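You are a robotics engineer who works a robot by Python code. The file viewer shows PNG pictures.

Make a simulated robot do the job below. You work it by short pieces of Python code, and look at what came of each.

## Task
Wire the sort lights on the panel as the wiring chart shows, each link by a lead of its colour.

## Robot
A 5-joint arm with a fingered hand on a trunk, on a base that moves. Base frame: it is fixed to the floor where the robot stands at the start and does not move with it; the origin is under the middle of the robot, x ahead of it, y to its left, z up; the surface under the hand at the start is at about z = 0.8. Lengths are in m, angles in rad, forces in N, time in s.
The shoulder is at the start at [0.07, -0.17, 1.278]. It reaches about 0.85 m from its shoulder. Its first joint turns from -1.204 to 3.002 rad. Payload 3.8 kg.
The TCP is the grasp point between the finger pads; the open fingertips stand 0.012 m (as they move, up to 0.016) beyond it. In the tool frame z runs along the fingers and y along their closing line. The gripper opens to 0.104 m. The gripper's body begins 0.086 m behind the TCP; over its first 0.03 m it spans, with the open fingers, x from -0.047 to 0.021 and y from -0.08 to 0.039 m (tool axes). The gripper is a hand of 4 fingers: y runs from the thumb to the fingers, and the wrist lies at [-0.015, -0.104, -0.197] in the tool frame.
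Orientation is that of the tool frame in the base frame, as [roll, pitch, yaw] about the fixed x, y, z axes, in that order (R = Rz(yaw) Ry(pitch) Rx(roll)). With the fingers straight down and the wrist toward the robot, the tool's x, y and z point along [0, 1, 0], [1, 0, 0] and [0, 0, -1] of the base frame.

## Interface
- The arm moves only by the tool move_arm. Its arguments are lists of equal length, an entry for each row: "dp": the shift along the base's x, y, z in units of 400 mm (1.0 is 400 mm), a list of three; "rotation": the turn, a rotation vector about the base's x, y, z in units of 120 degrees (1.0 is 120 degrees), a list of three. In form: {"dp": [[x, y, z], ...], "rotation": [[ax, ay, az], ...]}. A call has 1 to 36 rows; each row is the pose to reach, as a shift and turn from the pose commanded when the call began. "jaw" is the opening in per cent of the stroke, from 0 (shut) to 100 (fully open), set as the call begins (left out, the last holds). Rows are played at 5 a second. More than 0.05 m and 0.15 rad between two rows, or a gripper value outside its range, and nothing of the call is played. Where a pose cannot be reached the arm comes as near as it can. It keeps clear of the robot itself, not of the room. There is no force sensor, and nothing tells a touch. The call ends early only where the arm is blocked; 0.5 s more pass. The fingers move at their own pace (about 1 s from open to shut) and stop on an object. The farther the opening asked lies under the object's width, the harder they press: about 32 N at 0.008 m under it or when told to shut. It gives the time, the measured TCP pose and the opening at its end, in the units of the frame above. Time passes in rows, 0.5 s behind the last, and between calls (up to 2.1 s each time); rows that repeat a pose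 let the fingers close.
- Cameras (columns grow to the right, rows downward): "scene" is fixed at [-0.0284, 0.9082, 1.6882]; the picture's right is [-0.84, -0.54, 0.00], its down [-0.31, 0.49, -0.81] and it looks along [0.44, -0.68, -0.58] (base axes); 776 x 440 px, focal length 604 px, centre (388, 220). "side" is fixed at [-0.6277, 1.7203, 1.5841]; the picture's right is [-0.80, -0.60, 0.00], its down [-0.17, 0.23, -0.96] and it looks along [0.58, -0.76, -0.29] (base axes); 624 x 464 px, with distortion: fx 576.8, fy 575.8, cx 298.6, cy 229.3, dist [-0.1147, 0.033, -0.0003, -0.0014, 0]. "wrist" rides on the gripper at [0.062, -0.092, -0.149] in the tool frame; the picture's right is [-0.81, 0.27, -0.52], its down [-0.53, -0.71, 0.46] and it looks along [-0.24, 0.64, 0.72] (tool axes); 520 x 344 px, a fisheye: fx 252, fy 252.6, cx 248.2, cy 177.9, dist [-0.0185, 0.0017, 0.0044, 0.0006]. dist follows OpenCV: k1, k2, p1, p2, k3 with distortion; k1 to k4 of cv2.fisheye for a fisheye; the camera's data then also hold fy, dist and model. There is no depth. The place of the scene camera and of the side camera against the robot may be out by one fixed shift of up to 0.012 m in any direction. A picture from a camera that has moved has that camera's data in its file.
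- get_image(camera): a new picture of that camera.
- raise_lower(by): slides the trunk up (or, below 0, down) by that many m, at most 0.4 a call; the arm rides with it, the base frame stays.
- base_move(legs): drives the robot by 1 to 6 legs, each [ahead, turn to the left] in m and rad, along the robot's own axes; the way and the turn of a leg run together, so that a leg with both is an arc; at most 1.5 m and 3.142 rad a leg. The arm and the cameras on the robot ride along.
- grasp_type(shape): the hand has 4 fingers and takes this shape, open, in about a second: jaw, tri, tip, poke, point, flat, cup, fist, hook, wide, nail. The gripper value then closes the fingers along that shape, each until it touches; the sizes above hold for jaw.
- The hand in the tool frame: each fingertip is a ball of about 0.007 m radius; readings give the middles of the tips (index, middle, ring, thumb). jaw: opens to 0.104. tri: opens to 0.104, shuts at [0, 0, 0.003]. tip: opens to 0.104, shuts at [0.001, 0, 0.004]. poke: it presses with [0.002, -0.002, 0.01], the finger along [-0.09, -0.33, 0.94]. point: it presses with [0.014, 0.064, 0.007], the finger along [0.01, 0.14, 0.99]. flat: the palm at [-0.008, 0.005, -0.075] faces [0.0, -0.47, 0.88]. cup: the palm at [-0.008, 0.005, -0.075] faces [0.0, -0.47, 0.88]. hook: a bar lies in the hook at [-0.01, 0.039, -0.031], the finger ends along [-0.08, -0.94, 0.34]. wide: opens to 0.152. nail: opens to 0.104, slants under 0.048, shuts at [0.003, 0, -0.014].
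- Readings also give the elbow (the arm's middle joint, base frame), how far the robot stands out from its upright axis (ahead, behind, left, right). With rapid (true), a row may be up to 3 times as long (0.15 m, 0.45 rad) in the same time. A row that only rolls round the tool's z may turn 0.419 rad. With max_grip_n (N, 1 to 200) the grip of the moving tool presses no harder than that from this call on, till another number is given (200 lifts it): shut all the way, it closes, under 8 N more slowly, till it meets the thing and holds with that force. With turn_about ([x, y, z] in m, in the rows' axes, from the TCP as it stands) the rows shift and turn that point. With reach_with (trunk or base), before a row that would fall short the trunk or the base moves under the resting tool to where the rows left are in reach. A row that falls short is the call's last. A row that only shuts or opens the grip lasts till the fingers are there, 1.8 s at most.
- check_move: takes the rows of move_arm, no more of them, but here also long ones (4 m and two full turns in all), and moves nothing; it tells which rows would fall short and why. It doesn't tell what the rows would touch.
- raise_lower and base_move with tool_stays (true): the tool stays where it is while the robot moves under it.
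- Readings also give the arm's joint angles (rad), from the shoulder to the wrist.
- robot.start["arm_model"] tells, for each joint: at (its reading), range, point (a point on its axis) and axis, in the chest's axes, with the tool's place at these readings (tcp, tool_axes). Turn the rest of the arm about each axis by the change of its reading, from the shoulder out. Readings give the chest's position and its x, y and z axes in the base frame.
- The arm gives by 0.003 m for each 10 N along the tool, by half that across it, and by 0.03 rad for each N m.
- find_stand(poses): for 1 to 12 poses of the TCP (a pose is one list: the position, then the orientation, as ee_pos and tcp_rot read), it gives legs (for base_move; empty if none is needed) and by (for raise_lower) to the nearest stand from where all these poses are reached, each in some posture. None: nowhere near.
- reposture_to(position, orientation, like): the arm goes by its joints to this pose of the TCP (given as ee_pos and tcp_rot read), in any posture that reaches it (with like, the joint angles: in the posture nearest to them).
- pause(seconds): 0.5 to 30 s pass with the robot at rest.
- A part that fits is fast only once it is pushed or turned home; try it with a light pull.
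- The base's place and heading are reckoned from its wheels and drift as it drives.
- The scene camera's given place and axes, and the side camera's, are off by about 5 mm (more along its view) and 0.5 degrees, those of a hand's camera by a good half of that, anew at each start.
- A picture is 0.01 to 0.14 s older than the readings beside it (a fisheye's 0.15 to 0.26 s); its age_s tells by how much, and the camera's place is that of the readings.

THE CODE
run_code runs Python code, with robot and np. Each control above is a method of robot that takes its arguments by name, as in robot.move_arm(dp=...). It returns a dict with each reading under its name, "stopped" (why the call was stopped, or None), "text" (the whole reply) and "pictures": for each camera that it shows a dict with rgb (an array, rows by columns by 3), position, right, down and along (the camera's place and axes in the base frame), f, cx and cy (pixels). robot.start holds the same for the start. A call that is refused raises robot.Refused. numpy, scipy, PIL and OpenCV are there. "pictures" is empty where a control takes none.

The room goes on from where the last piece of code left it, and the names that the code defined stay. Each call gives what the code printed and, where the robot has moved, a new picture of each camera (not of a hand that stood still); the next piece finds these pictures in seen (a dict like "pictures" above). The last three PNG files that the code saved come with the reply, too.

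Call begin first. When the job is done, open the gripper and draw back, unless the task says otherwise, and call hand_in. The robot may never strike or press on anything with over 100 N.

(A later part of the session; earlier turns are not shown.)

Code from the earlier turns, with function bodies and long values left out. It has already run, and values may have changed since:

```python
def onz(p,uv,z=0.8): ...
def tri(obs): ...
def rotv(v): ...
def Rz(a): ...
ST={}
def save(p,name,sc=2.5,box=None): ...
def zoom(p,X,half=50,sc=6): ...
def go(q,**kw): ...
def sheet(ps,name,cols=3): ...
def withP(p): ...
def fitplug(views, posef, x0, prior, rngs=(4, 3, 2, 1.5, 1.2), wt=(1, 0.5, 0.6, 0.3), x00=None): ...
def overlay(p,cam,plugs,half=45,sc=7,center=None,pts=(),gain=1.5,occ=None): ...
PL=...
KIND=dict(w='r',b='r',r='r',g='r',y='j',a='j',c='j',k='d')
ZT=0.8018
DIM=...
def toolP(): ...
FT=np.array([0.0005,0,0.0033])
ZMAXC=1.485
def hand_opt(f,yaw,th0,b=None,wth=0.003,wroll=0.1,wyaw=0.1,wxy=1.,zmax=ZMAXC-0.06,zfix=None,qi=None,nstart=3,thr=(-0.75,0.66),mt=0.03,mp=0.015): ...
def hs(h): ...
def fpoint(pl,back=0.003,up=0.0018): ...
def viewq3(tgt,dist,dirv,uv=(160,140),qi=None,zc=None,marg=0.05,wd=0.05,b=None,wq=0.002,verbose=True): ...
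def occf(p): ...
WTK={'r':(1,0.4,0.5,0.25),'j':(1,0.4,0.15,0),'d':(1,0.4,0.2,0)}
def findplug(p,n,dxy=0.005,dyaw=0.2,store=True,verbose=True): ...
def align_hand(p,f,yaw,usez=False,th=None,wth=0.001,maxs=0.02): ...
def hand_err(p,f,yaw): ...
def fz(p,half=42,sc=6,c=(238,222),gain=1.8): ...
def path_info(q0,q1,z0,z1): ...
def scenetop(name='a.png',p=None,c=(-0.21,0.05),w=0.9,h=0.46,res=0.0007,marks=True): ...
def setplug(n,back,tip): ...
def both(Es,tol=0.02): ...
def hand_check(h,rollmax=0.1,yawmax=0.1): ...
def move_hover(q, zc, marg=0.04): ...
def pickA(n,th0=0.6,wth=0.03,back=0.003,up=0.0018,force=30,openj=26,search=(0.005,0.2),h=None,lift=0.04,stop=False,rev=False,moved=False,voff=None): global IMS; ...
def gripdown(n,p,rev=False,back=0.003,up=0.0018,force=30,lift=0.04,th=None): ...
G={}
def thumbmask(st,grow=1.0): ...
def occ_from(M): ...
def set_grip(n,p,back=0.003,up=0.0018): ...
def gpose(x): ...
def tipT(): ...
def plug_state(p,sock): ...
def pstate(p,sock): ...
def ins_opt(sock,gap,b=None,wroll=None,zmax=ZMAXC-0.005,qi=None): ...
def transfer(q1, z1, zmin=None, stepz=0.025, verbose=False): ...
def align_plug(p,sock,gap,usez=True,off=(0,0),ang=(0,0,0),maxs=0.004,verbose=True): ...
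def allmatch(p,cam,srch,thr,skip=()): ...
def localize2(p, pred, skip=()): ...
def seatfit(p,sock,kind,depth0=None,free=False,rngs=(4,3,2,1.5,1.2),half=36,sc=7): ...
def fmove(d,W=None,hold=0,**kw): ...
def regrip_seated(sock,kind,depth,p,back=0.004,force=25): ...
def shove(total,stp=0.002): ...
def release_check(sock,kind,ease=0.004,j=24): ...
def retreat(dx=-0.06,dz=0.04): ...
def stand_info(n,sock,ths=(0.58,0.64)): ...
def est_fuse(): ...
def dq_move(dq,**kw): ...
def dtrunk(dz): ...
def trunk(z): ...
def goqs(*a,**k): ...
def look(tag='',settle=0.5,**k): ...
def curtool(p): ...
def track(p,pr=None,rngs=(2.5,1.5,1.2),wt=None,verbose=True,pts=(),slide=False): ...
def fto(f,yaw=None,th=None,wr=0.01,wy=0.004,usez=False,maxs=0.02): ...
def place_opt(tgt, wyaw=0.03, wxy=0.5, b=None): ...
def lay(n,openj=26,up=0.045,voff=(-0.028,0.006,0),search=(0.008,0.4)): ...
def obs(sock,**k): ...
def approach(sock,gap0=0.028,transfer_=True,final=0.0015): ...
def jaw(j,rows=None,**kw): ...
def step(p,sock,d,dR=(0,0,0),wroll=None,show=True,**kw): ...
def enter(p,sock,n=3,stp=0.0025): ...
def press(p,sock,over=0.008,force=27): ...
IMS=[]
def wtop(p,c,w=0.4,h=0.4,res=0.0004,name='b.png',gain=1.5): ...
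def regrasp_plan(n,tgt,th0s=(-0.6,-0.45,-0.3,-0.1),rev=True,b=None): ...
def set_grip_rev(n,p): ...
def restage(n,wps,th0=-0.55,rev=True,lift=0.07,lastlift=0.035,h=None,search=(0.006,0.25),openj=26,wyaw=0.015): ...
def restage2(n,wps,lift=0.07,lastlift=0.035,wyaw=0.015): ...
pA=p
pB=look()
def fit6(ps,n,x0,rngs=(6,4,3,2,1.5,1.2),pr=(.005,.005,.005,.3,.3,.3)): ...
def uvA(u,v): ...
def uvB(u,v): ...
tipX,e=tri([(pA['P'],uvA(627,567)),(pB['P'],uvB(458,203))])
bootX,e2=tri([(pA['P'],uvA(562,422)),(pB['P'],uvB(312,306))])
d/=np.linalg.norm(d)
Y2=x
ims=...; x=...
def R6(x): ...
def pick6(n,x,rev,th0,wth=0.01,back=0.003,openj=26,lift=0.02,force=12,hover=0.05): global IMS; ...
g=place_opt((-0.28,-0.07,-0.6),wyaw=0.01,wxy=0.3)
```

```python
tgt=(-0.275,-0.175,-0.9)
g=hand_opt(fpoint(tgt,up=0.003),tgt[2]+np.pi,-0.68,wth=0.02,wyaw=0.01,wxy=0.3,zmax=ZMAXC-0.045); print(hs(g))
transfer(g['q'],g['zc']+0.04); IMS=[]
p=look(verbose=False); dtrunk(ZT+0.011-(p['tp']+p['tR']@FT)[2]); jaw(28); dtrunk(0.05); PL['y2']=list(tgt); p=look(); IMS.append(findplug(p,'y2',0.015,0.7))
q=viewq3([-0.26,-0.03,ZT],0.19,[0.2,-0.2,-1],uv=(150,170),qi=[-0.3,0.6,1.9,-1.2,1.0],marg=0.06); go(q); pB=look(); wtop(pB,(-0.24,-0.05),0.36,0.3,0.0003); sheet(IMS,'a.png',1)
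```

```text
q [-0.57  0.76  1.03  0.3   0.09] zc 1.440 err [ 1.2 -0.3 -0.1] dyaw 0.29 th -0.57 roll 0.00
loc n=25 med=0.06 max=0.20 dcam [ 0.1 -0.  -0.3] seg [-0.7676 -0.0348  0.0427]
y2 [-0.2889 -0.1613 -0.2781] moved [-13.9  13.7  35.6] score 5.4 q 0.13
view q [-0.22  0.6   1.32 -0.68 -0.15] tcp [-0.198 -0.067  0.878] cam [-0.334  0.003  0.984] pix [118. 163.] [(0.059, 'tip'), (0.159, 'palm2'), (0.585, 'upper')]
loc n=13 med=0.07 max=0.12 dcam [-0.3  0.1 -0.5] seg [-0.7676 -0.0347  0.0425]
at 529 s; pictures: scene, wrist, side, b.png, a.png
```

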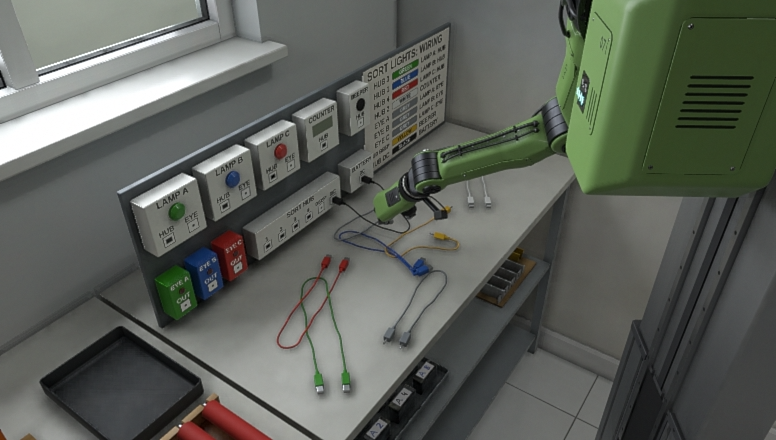

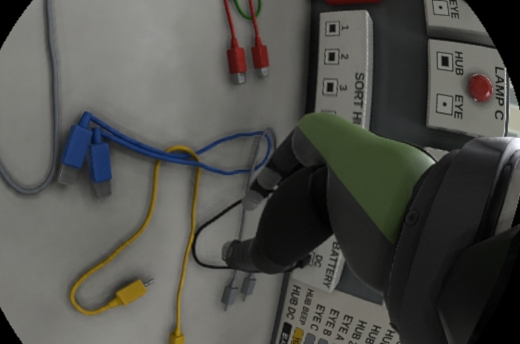

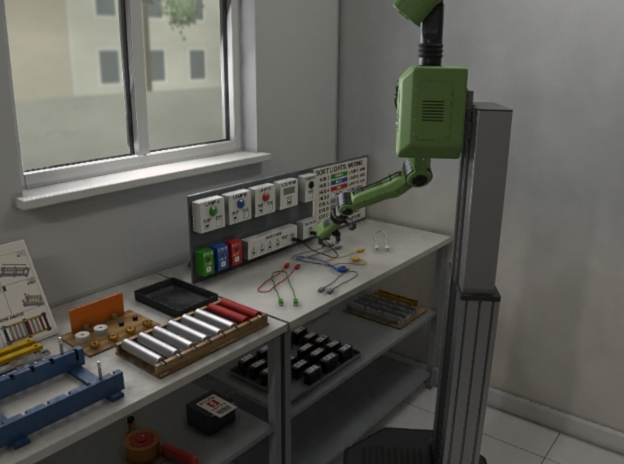

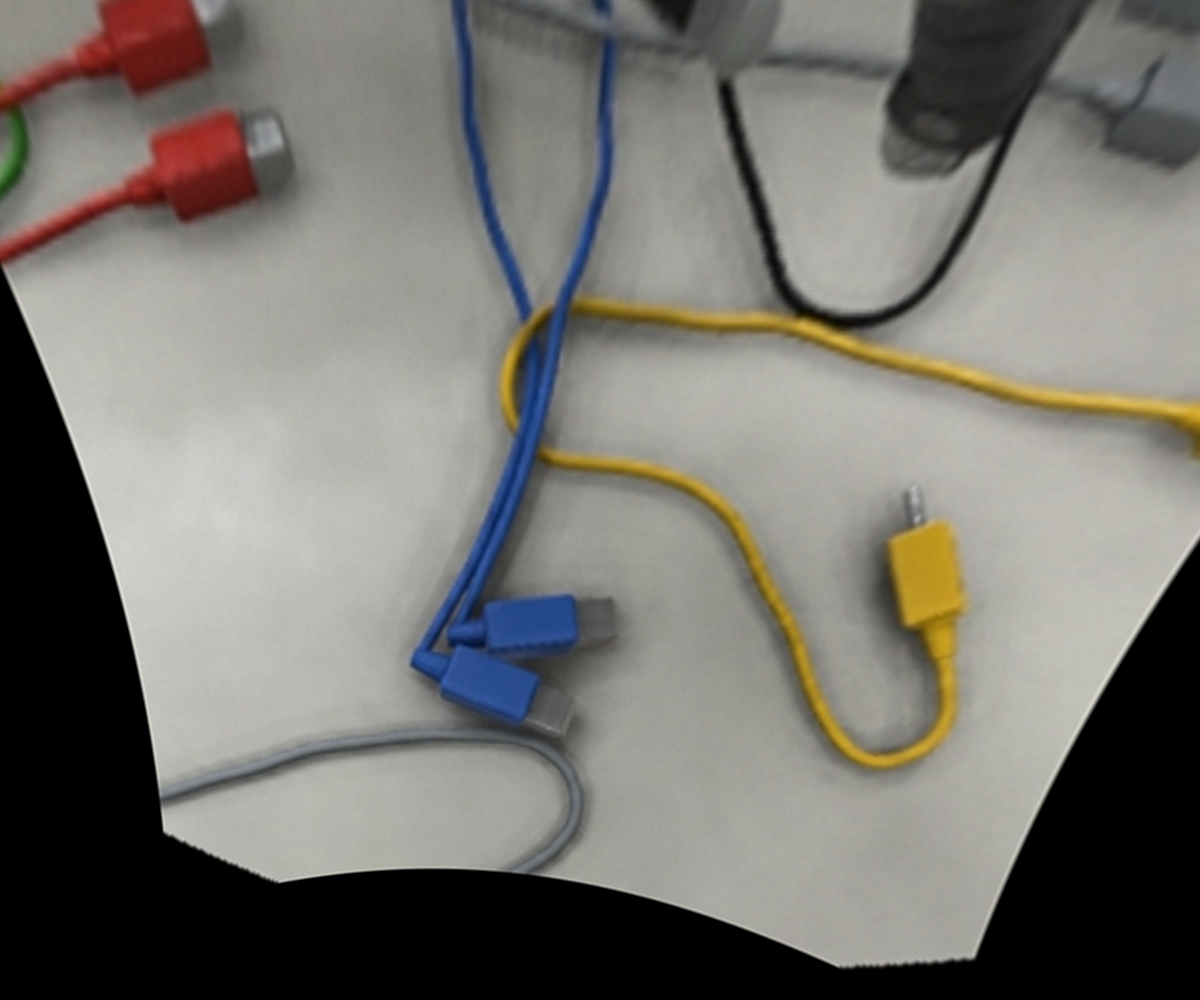

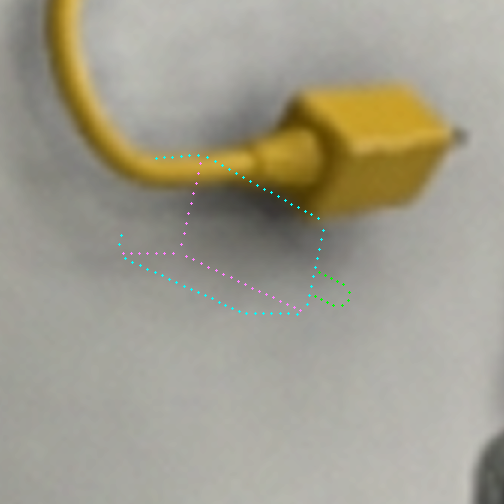

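```python
setplug('b1',(488,627),(614,620)); setplug('b2',(448,668),(570,718)); setplug('y2',(936,622),(910,486))
ims=[findplug(pB,n,0.005,0.2) for n in('b1','b2','y2')]; sheet(ims,'a.png')
def rgp(n,tgt,rev,th0s,b=None):
    dy=np.pi if rev else 0; out=[]
    for th0 in th0s:
        h=hand_opt(fpoint(PL[n]),PL[n][2]+dy,th0,wth=0.01,zmax=ZMAXC-0.04,b=b)
        g=hand_opt(fpoint(tgt),tgt[2]+dy,h['th'],wth=0.02,wroll=0.05,wyaw=0.012,wxy=0.3,zmax=ZMAXC-0.045,b=b)
        print('rev' if rev else 'dir','pick ',hs(h));print('       place',hs(g)); out.append((h,g))
    return out
RP=rgp('b1',(-0.24,0.11,2.4),True,(-0.3,0.1,0.4)); RQ=rgp('b1',(-0.24,0.11,1.9),False,(-0.1,0.3,0.6))
```

```text
b1 [-0.277 -0.029 -1.515]
b2 [-0.296 -0.017 -1.96 ]
y2 [-0.263 -0.148  0.189]
b1 [-0.2786 -0.0284 -1.483 ] moved [-1.2  0.9  1.8] score 9.9 q 0.49
b2 [-0.2962 -0.0166 -1.9436] moved [-0.6  0.5  0.9] score 10.7 q 0.59
y2 [-0.2639 -0.1452  0.1673] moved [-0.8  3.  -1.2] score 9.0 q 0.45
rev pick  q [-0.65  0.95  2.07 -1.15  1.08] zc 1.290 err [ 0. -0.  0.] dyaw -0.00 th -0.30 roll 0.00
       place q [ 0.58  0.29  0.55 -1.81  2.38] zc 1.402 err [0.2 0.3 0. ] dyaw 0.18 th -0.24 roll -0.01
rev pick  q [-0.45  0.6   1.45 -0.52  0.86] zc 1.445 err [-0.  0. -0.] dyaw -0.00 th -0.07 roll -0.00
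       place q [ 0.53  0.27  0.6  -1.76  2.64] zc 1.418 err [0. 0. 0.] dyaw 0.01 th -0.07 roll -0.00
rev pick  q [-0.82  1.06  1.63 -0.07  1.68] zc 1.335 err [-0. -0.  0.] dyaw -0.00 th 0.40 roll -0.00
       place q [ 0.42  0.26  0.93 -1.96  2.95] zc 1.382 err [ 0.  -1.7  0. ] dyaw -0.21 th 0.13 roll 0.02
dir pick  q [ 0.47  0.36  0.47 -1.75 -2.77] zc 1.417 err [0.  0.1 0. ] dyaw 0.01 th 0.57 roll -0.00
       place q [-0.77  1.4   1.91 -0.11  2.03] zc 1.213 err [-0.8 -0.5  0. ] dyaw -0.09 th 0.60 roll -0.01
dir pick  q [ 0.44  0.37  0.55 -1.8  -2.76] zc 1.410 err [0. 0. 0.] dyaw 0.00 th 0.58 roll -0.00
       place q [-0.77  1.4   1.9  -0.08  2.03] zc 1.213 err [-0.7 -0.5  0. ] dyaw -0.08 th 0.61 roll -0.01
dir pick  q [ 0.41  0.37  0.62 -1.86 -2.75] zc 1.401 err [-0. -0.  0.] dyaw -0.00 th 0.60 roll 0.00
       place q [-0.77  1.4   1.89 -0.06  2.04] zc 1.212 err [-0.6 -0.4  0. ] dyaw -0.07 th 0.62 roll -0.01
at 529 s; pictures: a.png
```

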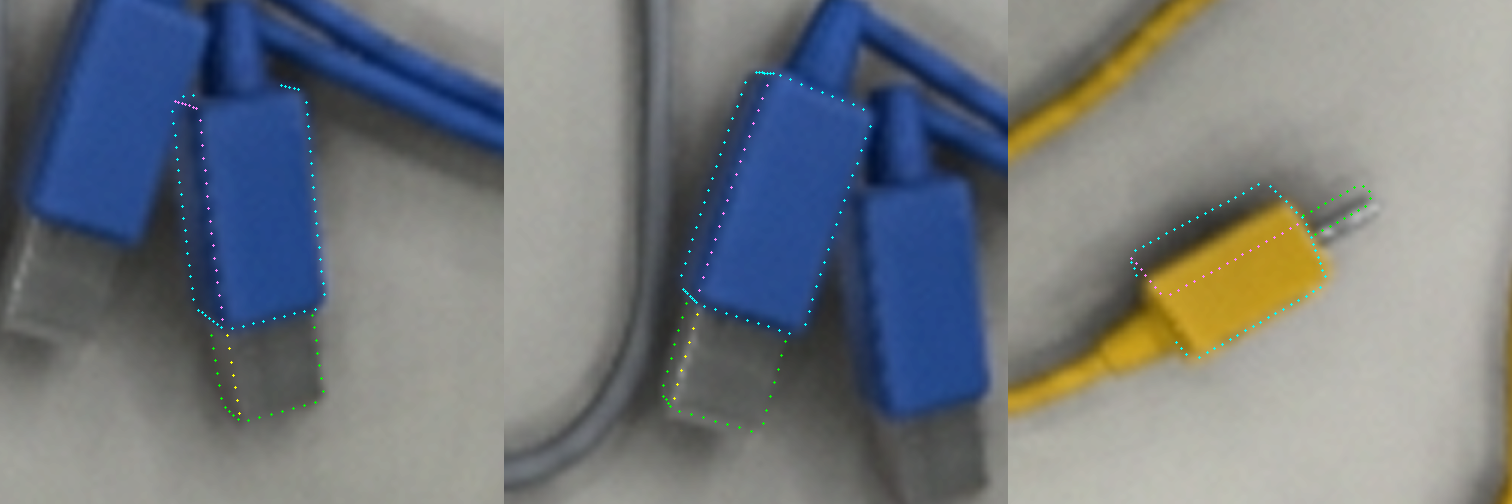

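```python
IMS=[]; n='b1'; yw=PL[n][2]+np.pi; f0=fpoint(PL[n],back=-0.025,up=0.0022)
h=hand_opt(f0,yw,-0.1,wth=0.01,zmax=ZMAXC-0.04); print(hs(h)); jaw(19); print(ST['r']['grip_width'])
move_hover(h['q'],h['zc']+0.04,marg=0.03); p=look(); IMS.append(findplug(p,n,0.003,0.1)); yw=PL[n][2]+np.pi; f0=fpoint(PL[n],back=-0.025,up=0.0022)
align_hand(p,f0+[0,0,0.04],yw); dtrunk(-0.022); p=look(verbose=False); print(hand_err(p,f0,yw)); align_hand(p,f0+[0,0,0.018],yw); p=look(verbose=False); print(hand_err(p,f0,yw))
dtrunk(f0[2]-(p['tp']+p['tR']@FT)[2]); p=look(verbose=False); IMS.append(fz(p))
f1=fpoint(PL[n],back=-0.002,up=0.0022)
for t in (0.5,1.0):
    fmove(f0+(f1-f0)*t-(p['tp']+p['tR']@FT)); p=look(verbose=False); IMS.append(fz(p)); print(hand_err(p,f1,yw))
sheet(IMS,'a.png',2)
```

```text
q [-0.47  0.64  1.42 -0.49  0.88] zc 1.445 err [-0.  0. -0.] dyaw -0.00 th -0.11 roll -0.00
0.0193
loc n=14 med=0.03 max=0.11 dcam [ 0.  -0.2 -0. ] seg [-0.7676 -0.0347  0.0424]
b1 [-0.279  -0.0283 -1.4913] moved [-0.4  0.1 -0.5] score 9.4 q 0.47
  align d [-2.  -0.1  1.1] dR [ 0. -0. -8.] dz 0.0 left [ 0. -9.  0.]
err(along,left,up) [-0.4  0.3 18. ] dyaw -0.001 th -0.11 roll 0.003
  align d [0.3 0.5 0. ] dR [ 0. -3.  1.] dz 0.0 left [ 0. -5.  0.]
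err(along,left,up) [-0.5  0.3 17.9] dyaw 0.000 th -0.10 roll -0.001
err(along,left,up) [-11.1   0.2  -0.7] dyaw 0.001 th -0.09 roll 0.002
err(along,left,up) [-0.  -0.5  0.8] dyaw 0.003 th -0.09 roll 0.006
at 541 s; pictures: scene, wrist, side, a.png
```

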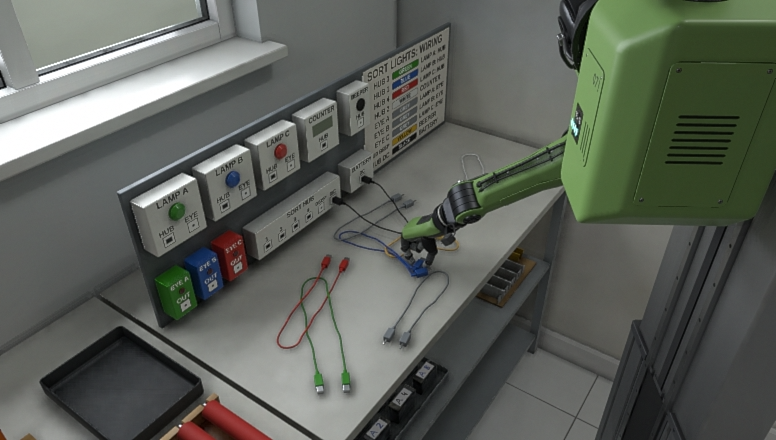

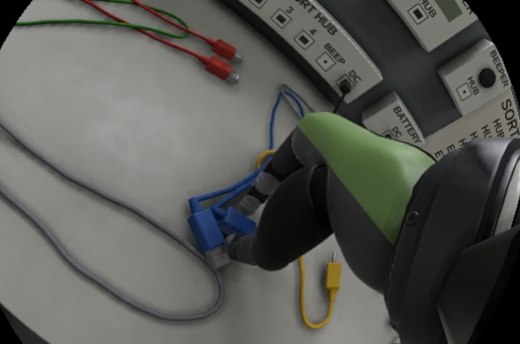

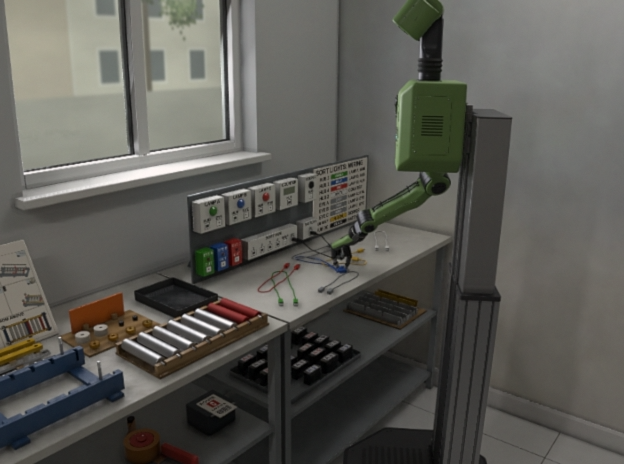

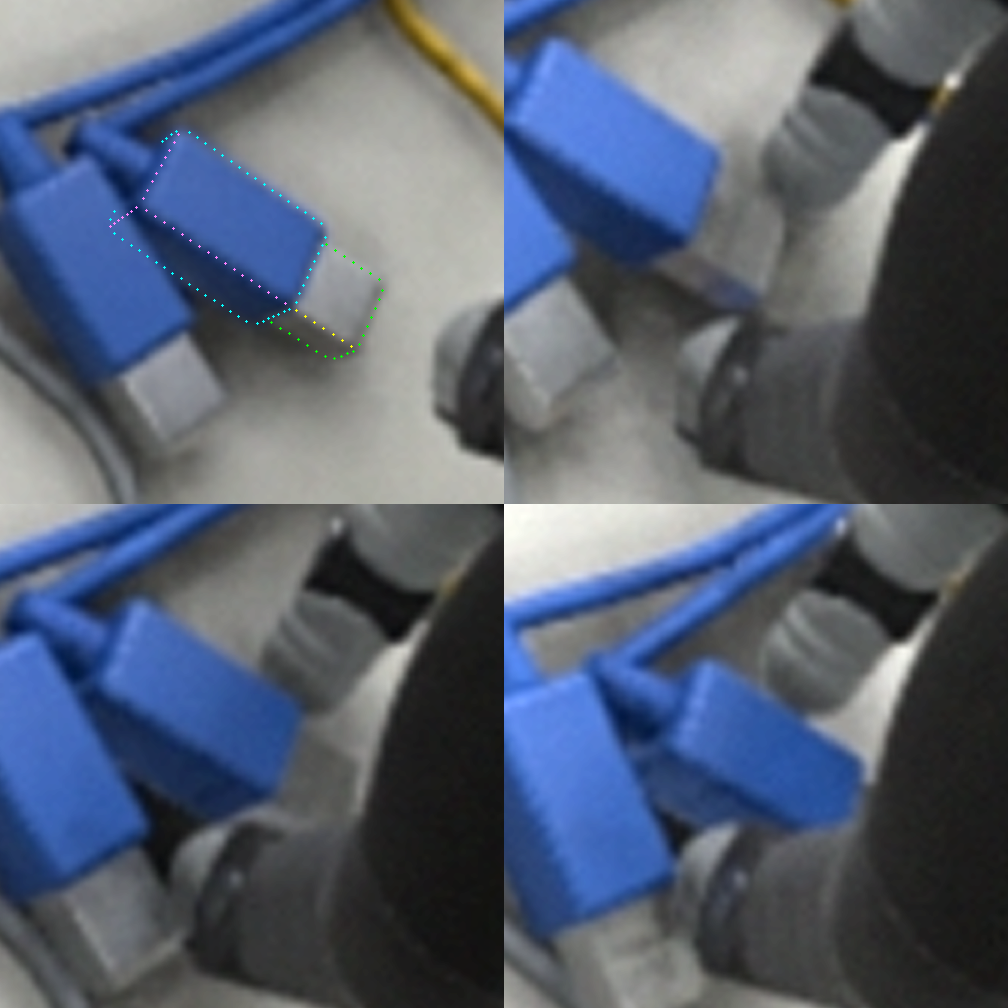

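```python
r=jaw(0,max_grip_n=12); print(r['grip_width']); p=look(verbose=False); IMS=[fz(p)]; set_grip_rev('b1',p)
dtrunk(0.035); p=look(verbose=False); IMS.append(fz(p)); print(ST['r']['grip_width'])
tp,tR=toolP(); fto(tp+tR@FT+[0.01,0.0,0.04],wr=0.02,wy=0.01)
g=place_opt((-0.245,0.11,2.45),wyaw=0.012,wxy=0.3); transfer(g['q'],min(ZMAXC,g['zc']+0.06),verbose=True)
p=lay('b1',search=(0.012,0.6)); sheet(IMS,'b.png'); scenetop()
```

```text
0.0105
0.009
at [-0.269 -0.03   0.886] [ 1.64 -0.1  -0.02] q [-0.51  0.69  1.6  -0.64  0.96]
place q [ 0.47  0.26  0.72 -1.82  2.61] zc 1.416 err [-0. -0.  0.] dyaw -0.00 th -0.09 roll 0.00 want th -0.09
    [-0.263  0.005  0.878]
    [-0.257  0.04   0.87 ]
    [-0.252  0.075  0.874]
    [-0.247  0.111  0.872]
localize: too few 0
localize: too few 0
localize: too few 0
localize: too few 0
b1 [-0.2432  0.1105  2.4263] moved [ 1.4 -0.1 -1.2] score 9.5 q 0.62
at 564 s; pictures: scene, wrist, side, b.png, a.png
```

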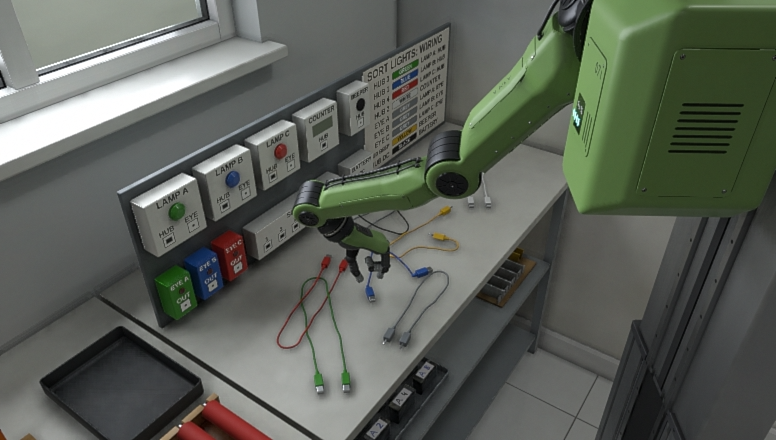

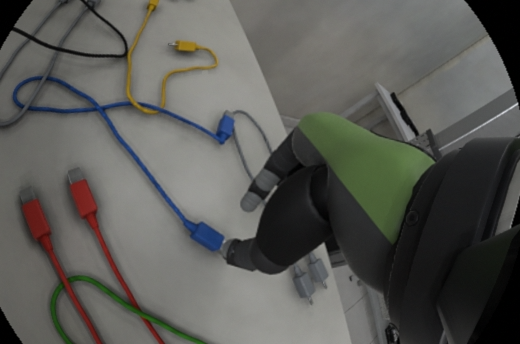

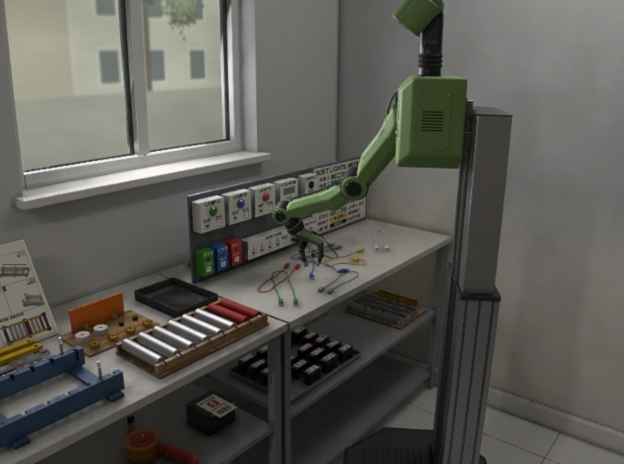

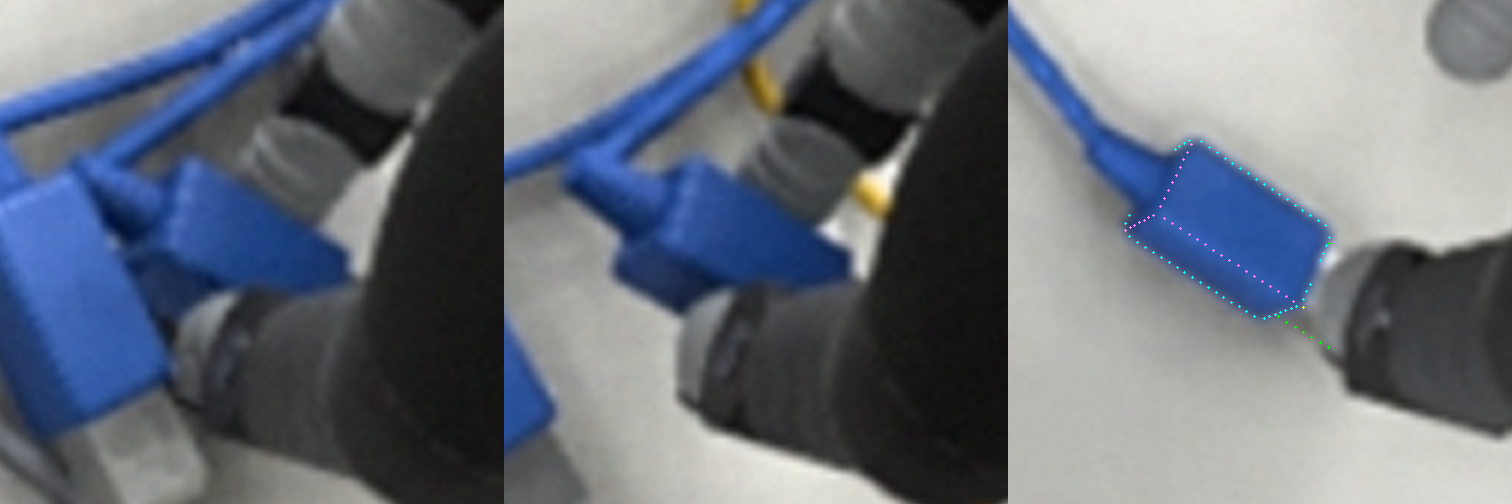

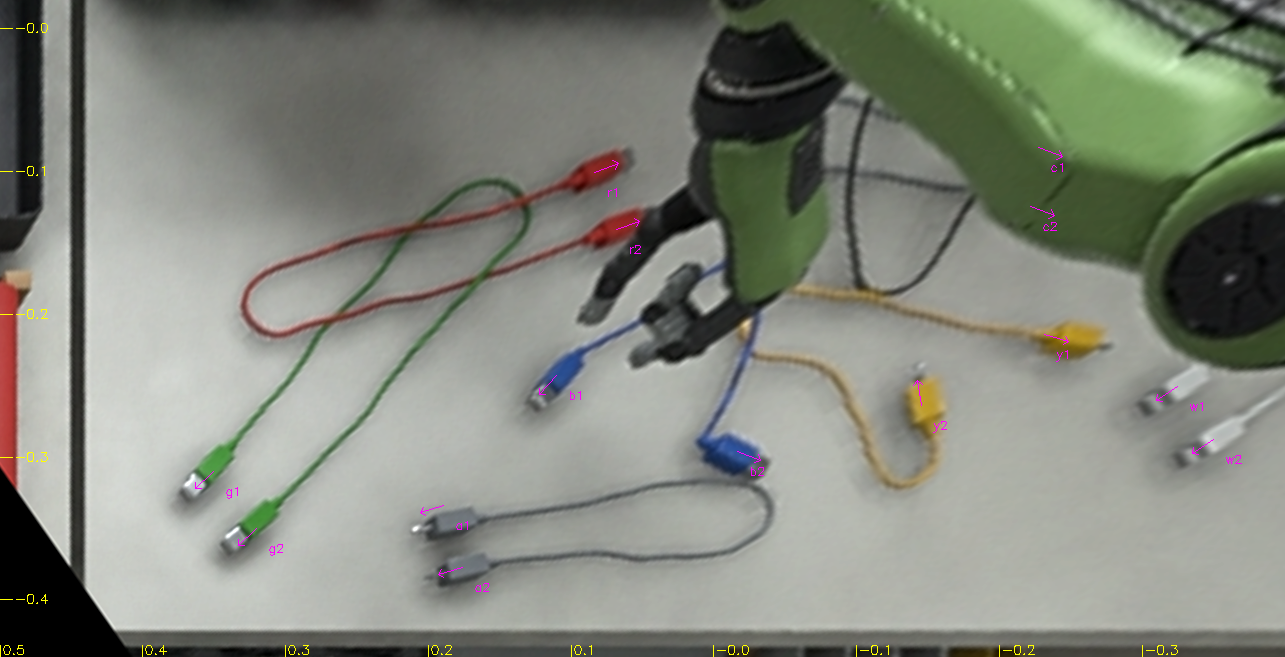

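```python
setplug('y1',(1044,337),(1112,345))
RP=rgp('y1',(-0.285,0.19,2.0),True,(-0.3,-0.05,0.2,0.45))
```

```text
y1 [-0.218 -0.248 -1.688]
rev pick  q [-0.24  0.76  0.83 -0.37  0.83] zc 1.445 err [-0.  0. -0.] dyaw -0.00 th -0.38 roll -0.00
       place q [ 0.57  0.14  0.55 -1.8   2.65] zc 1.426 err [-0.   0.6  0. ] dyaw 0.45 th -0.19 roll -0.02
rev pick  q [-0.93  1.29  1.28 -0.16  1.82] zc 1.321 err [-0.  0.  0.] dyaw 0.00 th -0.05 roll -0.00
       place q [ 0.54  0.12  0.58 -1.77  2.95] zc 1.434 err [0.1 0.  0. ] dyaw 0.23 th -0.01 roll -0.00
rev pick  q [-0.84  1.2   1.07  0.22  1.86] zc 1.320 err [-0.  0.  0.] dyaw -0.00 th 0.20 roll -0.00
       place q [ 0.49  0.1   0.8  -1.96 -2.95] zc 1.394 err [-0.1  0.1  0. ] dyaw -0.06 th 0.21 roll 0.00
rev pick  q [-0.76  1.17  0.85  0.6   1.96] zc 1.294 err [-0.  0.  0.] dyaw -0.00 th 0.45 roll -0.00
       place q [ 0.56  0.1   0.67 -1.96 -2.73] zc 1.383 err [-0.  -0.3  0. ] dyaw -0.24 th 0.35 roll -0.00
at 564 s; pictures: none, as the robot has not moved
```

```python
p=pickA('y1',th0=0.02,wth=0.01,force=12,rev=True,lift=0.02,search=(0.008,0.3),voff=np.array([-0.012,0,0])); set_grip_rev('y1',ST['gp']); print(ST['r']['grip_width'])
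assert 0.006<ST['r']['grip_width']<0.017
dtrunk(0.06)
g=place_opt((-0.215,-0.1,-2.2),wyaw=0.006,wxy=0.3); transfer(g['q'],min(ZMAXC,g['zc']+0.13))
g=place_opt((-0.285,0.185,2.1),wyaw=0.012,wxy=0.3)
tp,tR=toolP(); print(tp+tR@FT); path_info(ST['q'],g['q'],ST['cp'][2],min(ZMAXC,g['zc']+0.06)); scenetop('b.png')
```

```text
pick y1 q [-0.25  0.76  0.83 -0.36  0.84] zc 1.445 err [-0.1  0.1 -0. ] dyaw -0.00 th -0.37 roll -0.01
localize: too few 2
y1 [-0.2193 -0.2485 -1.7421] moved [-1.4 -0.6 -3.1] score 10.6 q 0.57
  align d [-1.2  9.2  0. ] dR [  1.   9. -56.] dz 0.0 left [ 0. -6.  0.]
localize: too few 2
err(along,left,up) [-0.6  0.4 18.2] dyaw -0.003 th -0.38 roll -0.000
localize: too few 0
err(along,left,up) [-0.8  0.6  0. ] dyaw -0.003 th -0.38 roll 0.001
y1 [-0.2199 -0.2494 -1.8049] moved [-0.6 -1.  -3.6] score 0.0 q 0.49
grip 0.0114 [0.0002, 0.0106, 0.0037] [0.0005, -0.0158, 0.0029]
localize: too few 0
localize: too few 2
grip 0.0114
0.0114
place q [-0.18  0.73  1.54 -1.47  1.17] zc 1.333 err [-0. -0.  0.] dyaw 0.00 th -0.38 roll 0.00 want th -0.38
place q [ 0.58  0.15  0.54 -1.84  2.48] zc 1.415 err [0.1 0.6 0. ] dyaw 0.47 th -0.30 roll -0.02 want th -0.38
[-0.2116 -0.0973  0.9403]
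    [-0.212 -0.097  0.941] [ 0.94 -0.37 -0.  ]
    [-0.217 -0.071  0.904] [ 0.55 -0.26  0.04]
    [-0.226 -0.024  0.874] [ 0.2  -0.22  0.09]
    [-0.241  0.038  0.855] [-0.11 -0.24  0.12]
    [-0.26   0.11   0.853] [-0.37 -0.28  0.08]
    [-0.284  0.183  0.87 ] [-0.57 -0.3  -0.02]
at 588 s; pictures: scene, wrist, side, a.png, b.png
```

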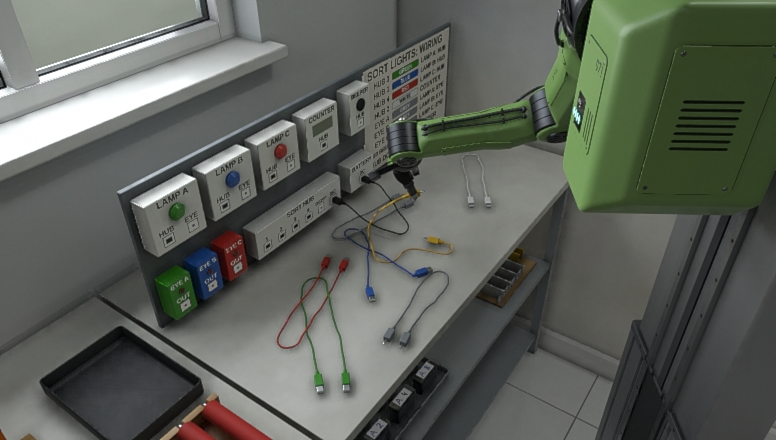

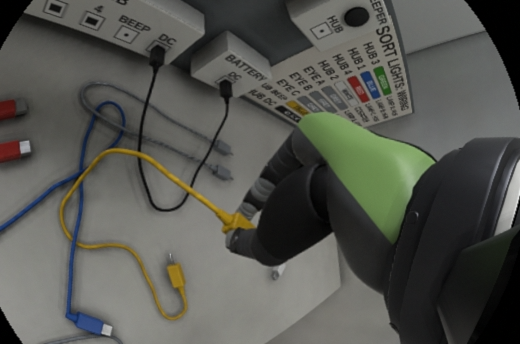

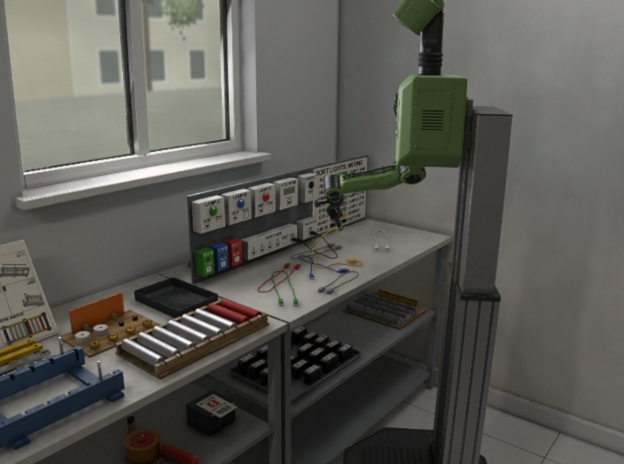

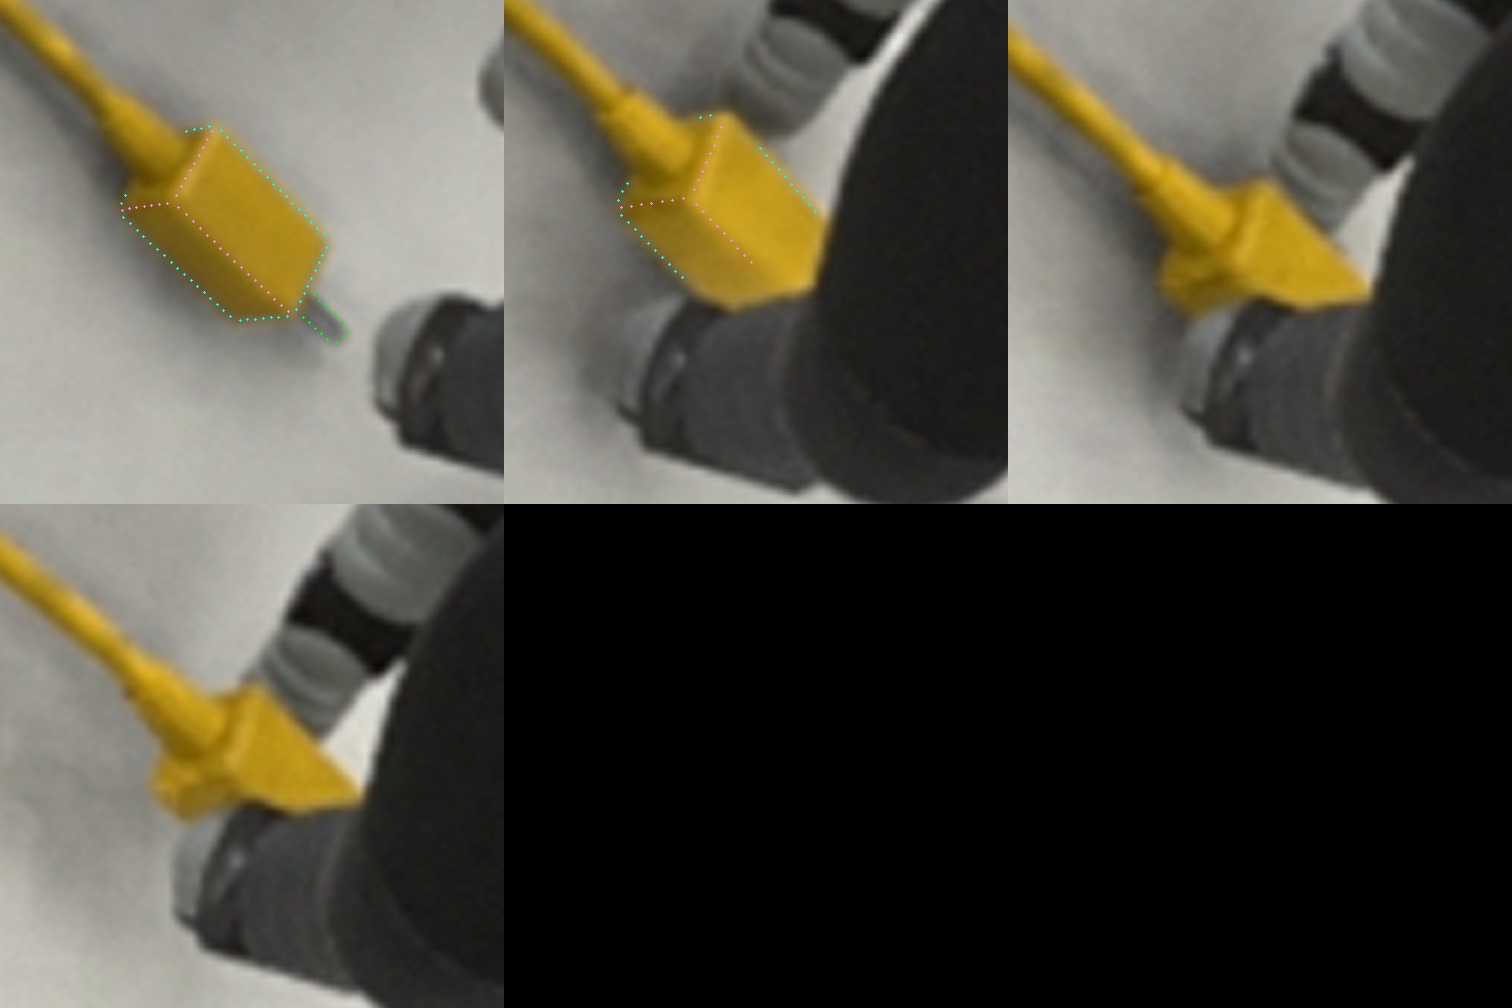

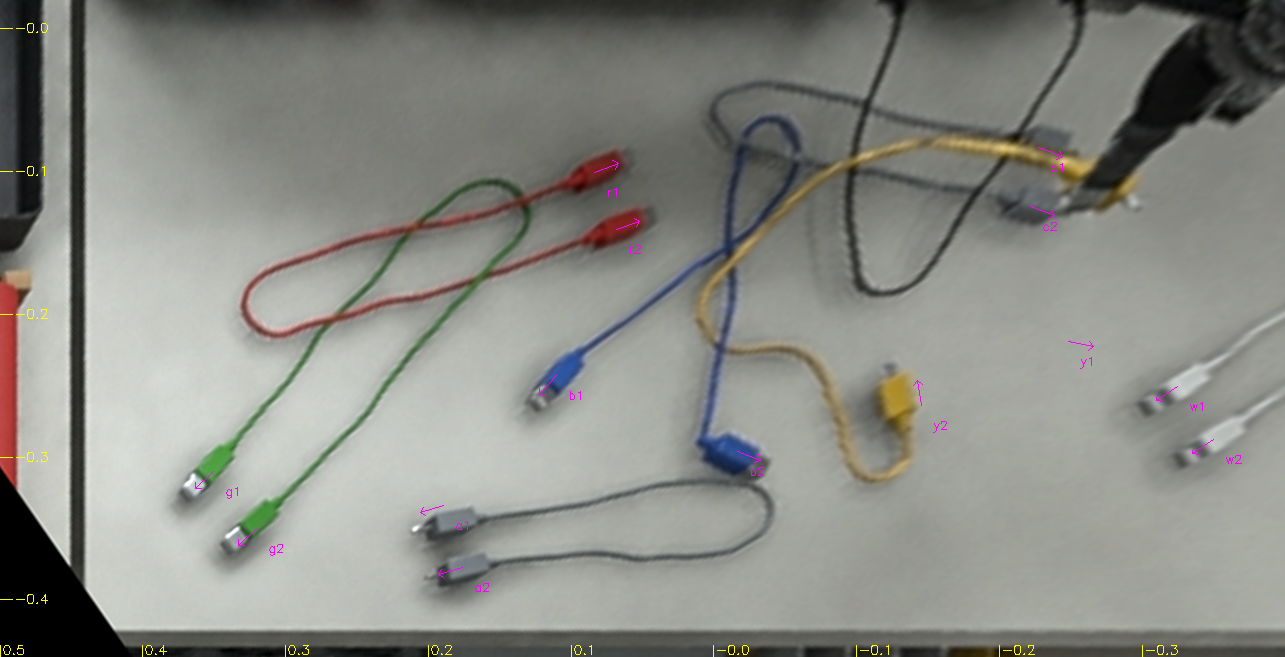

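```python
g1=hand_opt([-0.25,0.05,0.945],-0.1,-0.25,wth=0.005,wyaw=0.005,wroll=0.02,zmax=ZMAXC,qi=(ST['q']+g['q'])/2); print(hs(g1))
g=hand_opt([-0.285,0.18,ZT+0.013],-0.95,-0.08,wth=0.02,wyaw=0.012,wxy=0.3,zmax=ZMAXC-0.05,qi=g['q']); print(hs(g))
transfer(g1['q'],g1['zc']); transfer(g['q'],g['zc']+0.05,verbose=True)
p=look(verbose=False); dtrunk(ZT+0.013-(p['tp']+p['tR']@FT)[2]); jaw(28); dtrunk(0.05); PL['y1']=[-0.287,0.182,g['yaw']+np.pi]; p=look(); save(findplug(p,'y1',0.015,0.6),'b.png',1)
q=viewq3([-0.26,0.02,ZT],0.25,[0.2,-0.1,-1],uv=(150,170),qi=[-0.3,0.6,1.5,-0.9,0.3],marg=0.07); go(q); pB=look(); wtop(pB,(-0.24,0.02),0.48,0.36,0.0004,'a.png')
```

```text
q [ 0.11  0.42  1.46 -1.96  2.06] zc 1.485 err [ 0.  -0.1 -0.1] dyaw 0.01 th -0.11 roll 0.10
q [ 0.49  0.13  0.68 -1.81  2.89] zc 1.435 err [ 0.1  0.2 -0. ] dyaw 0.09 th -0.04 roll -0.00
    [-0.267  0.115  0.901]
    [-0.285  0.18   0.865]
localize: too few 0
localize: too few 0
y1 [-0.2831  0.1667  1.7235] moved [  3.9 -15.3 -31.9] score 6.4 q 0.32
view q [-0.41  0.58  1.67 -1.22  1.29] tcp [-0.312 -0.035  0.886] cam [-0.332  0.074  1.035] pix [144. 174.] [(0.07, 'tip'), (0.253, 'palm2'), (0.56, 'upper')]
loc n=3 med=0.03 max=0.03 dcam [0.4 0.2 0. ] seg [-0.7676 -0.0347  0.0416]
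at 613 s; pictures: scene, wrist, side, b.png, a.png
```

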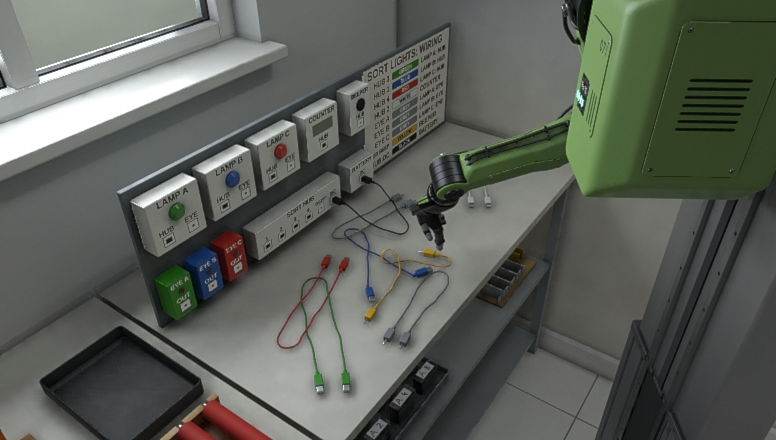

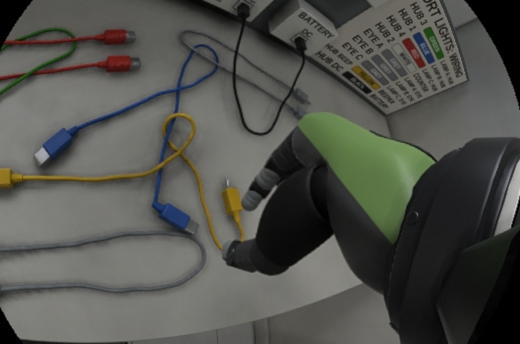

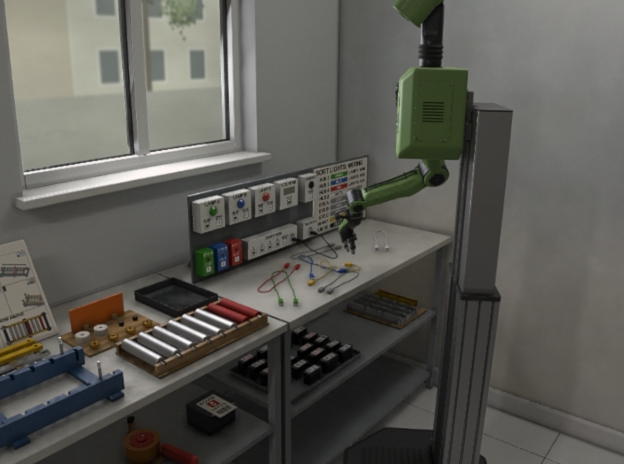

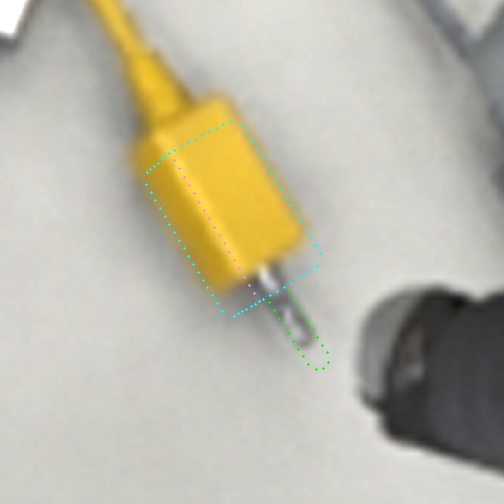

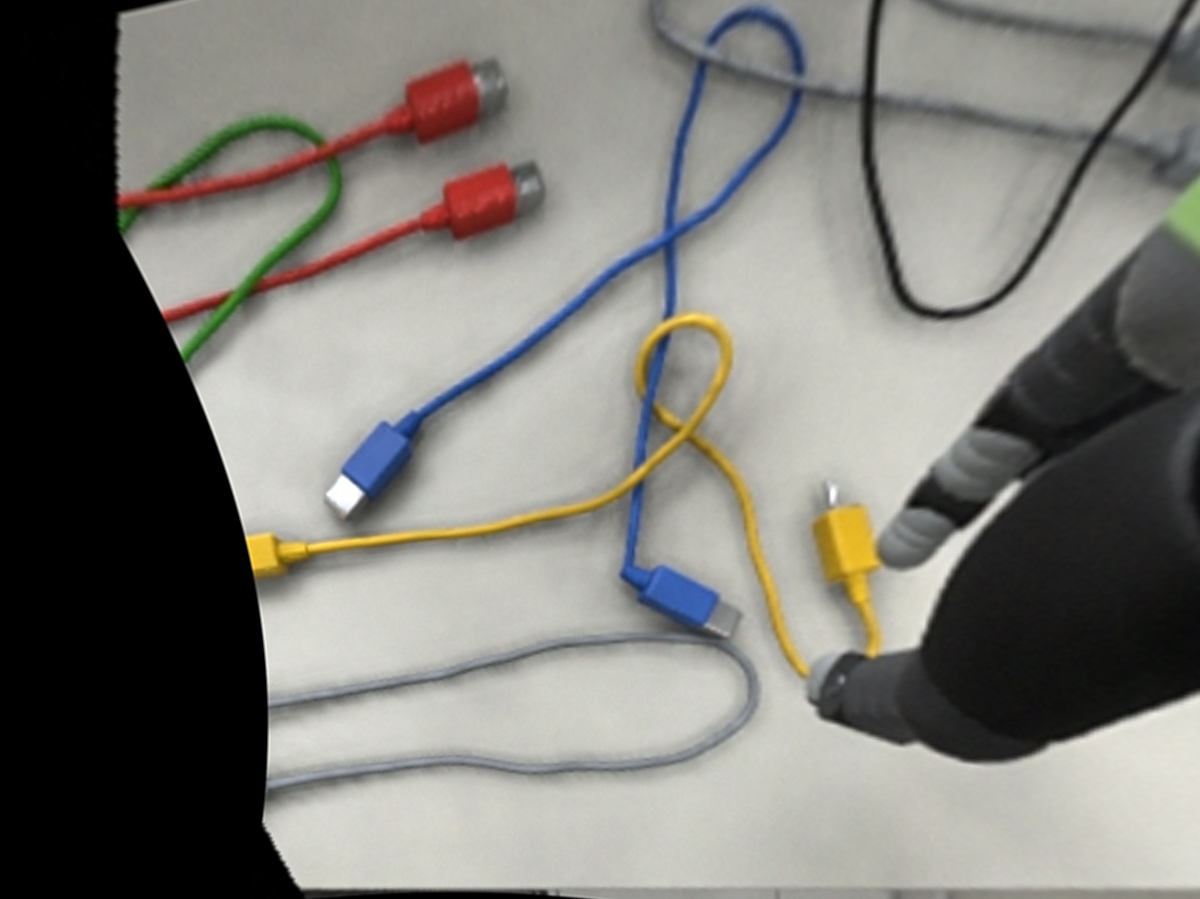

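```python
setplug('b2',(648,582),(736,625)); PL['y1']=[-0.283,0.162,1.72]; setplug('y2',(853,580),(829,482)); _=findplug(pB,'b2',0.005,0.2); _=findplug(pB,'b1',0.005,0.2)
RP=rgp('b2',(-0.19,0.115,2.3),True,(-0.1,0.1))
p=pickA('b2',h=hand_opt(fpoint(PL['b2'],0.005),PL['b2'][2]+np.pi,-0.05,wth=0.01,zmax=ZMAXC-0.04),back=0.005,force=12,rev=True,lift=0.012,openj=21,voff=np.array([-0.02,0,0])); set_grip_rev('b2',ST['gp'])
```

```text
b2 [-0.299 -0.011 -2.025]
y2 [-0.279 -0.078  0.24 ]
b2 [-0.299  -0.0107 -2.0338] moved [-0.1  0.7 -0.5] score 10.3 q 0.53
b1 [-0.2449  0.1089  2.4322] moved [-1.7 -1.6  0.3] score 10.7 q 0.51
rev pick  q [-0.54  0.78  2.1  -1.44  1.46] zc 1.295 err [ 0. -0.  0.] dyaw 0.00 th -0.10 roll 0.00
       place q [ 0.68  0.31  0.58 -1.89  2.62] zc 1.350 err [0.1 0.1 0. ] dyaw 0.06 th -0.07 roll -0.00
rev pick  q [-0.7   0.92  2.09 -1.17  1.76] zc 1.299 err [ 0. -0.  0.] dyaw 0.00 th 0.10 roll 0.00
       place q [ 0.62  0.3   0.71 -1.96  2.82] zc 1.342 err [-0.2 -0.2  0. ] dyaw -0.08 th 0.06 roll 0.01
pick b2 q [-0.56  0.79  2.08 -1.37  1.51] zc 1.301 err [ 0. -0.  0.] dyaw 0.00 th -0.05 roll 0.00
loc n=5 med=0.03 max=0.06 dcam [-0.  -0.6  0.2] seg [-0.7676 -0.0346  0.0416]
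b2 [-0.2991 -0.0101 -2.0463] moved [-0.1  0.6 -0.7] score 10.4 q 0.63
  align d [ 6.8 17.4  0. ] dR [  4.   8. -17.] dz 0.0 left [  0. -28.   0.]
err(along,left,up) [ 0.2 -0.6 17.5] dyaw -0.001 th -0.02 roll 0.001
err(along,left,up) [0.7 1.7 1.3] dyaw 0.001 th -0.02 roll 0.001
b2 [-0.2997 -0.0101 -2.0462] moved [-0.6  0.   0. ] score 0.0 q 0.47
grip 0.0085 [0.0003, 0.0112, 0.0041] [-0.0013, -0.0129, 0.0026]
grip 0.0085
at 626 s; pictures: scene, wrist, side, a.png
```

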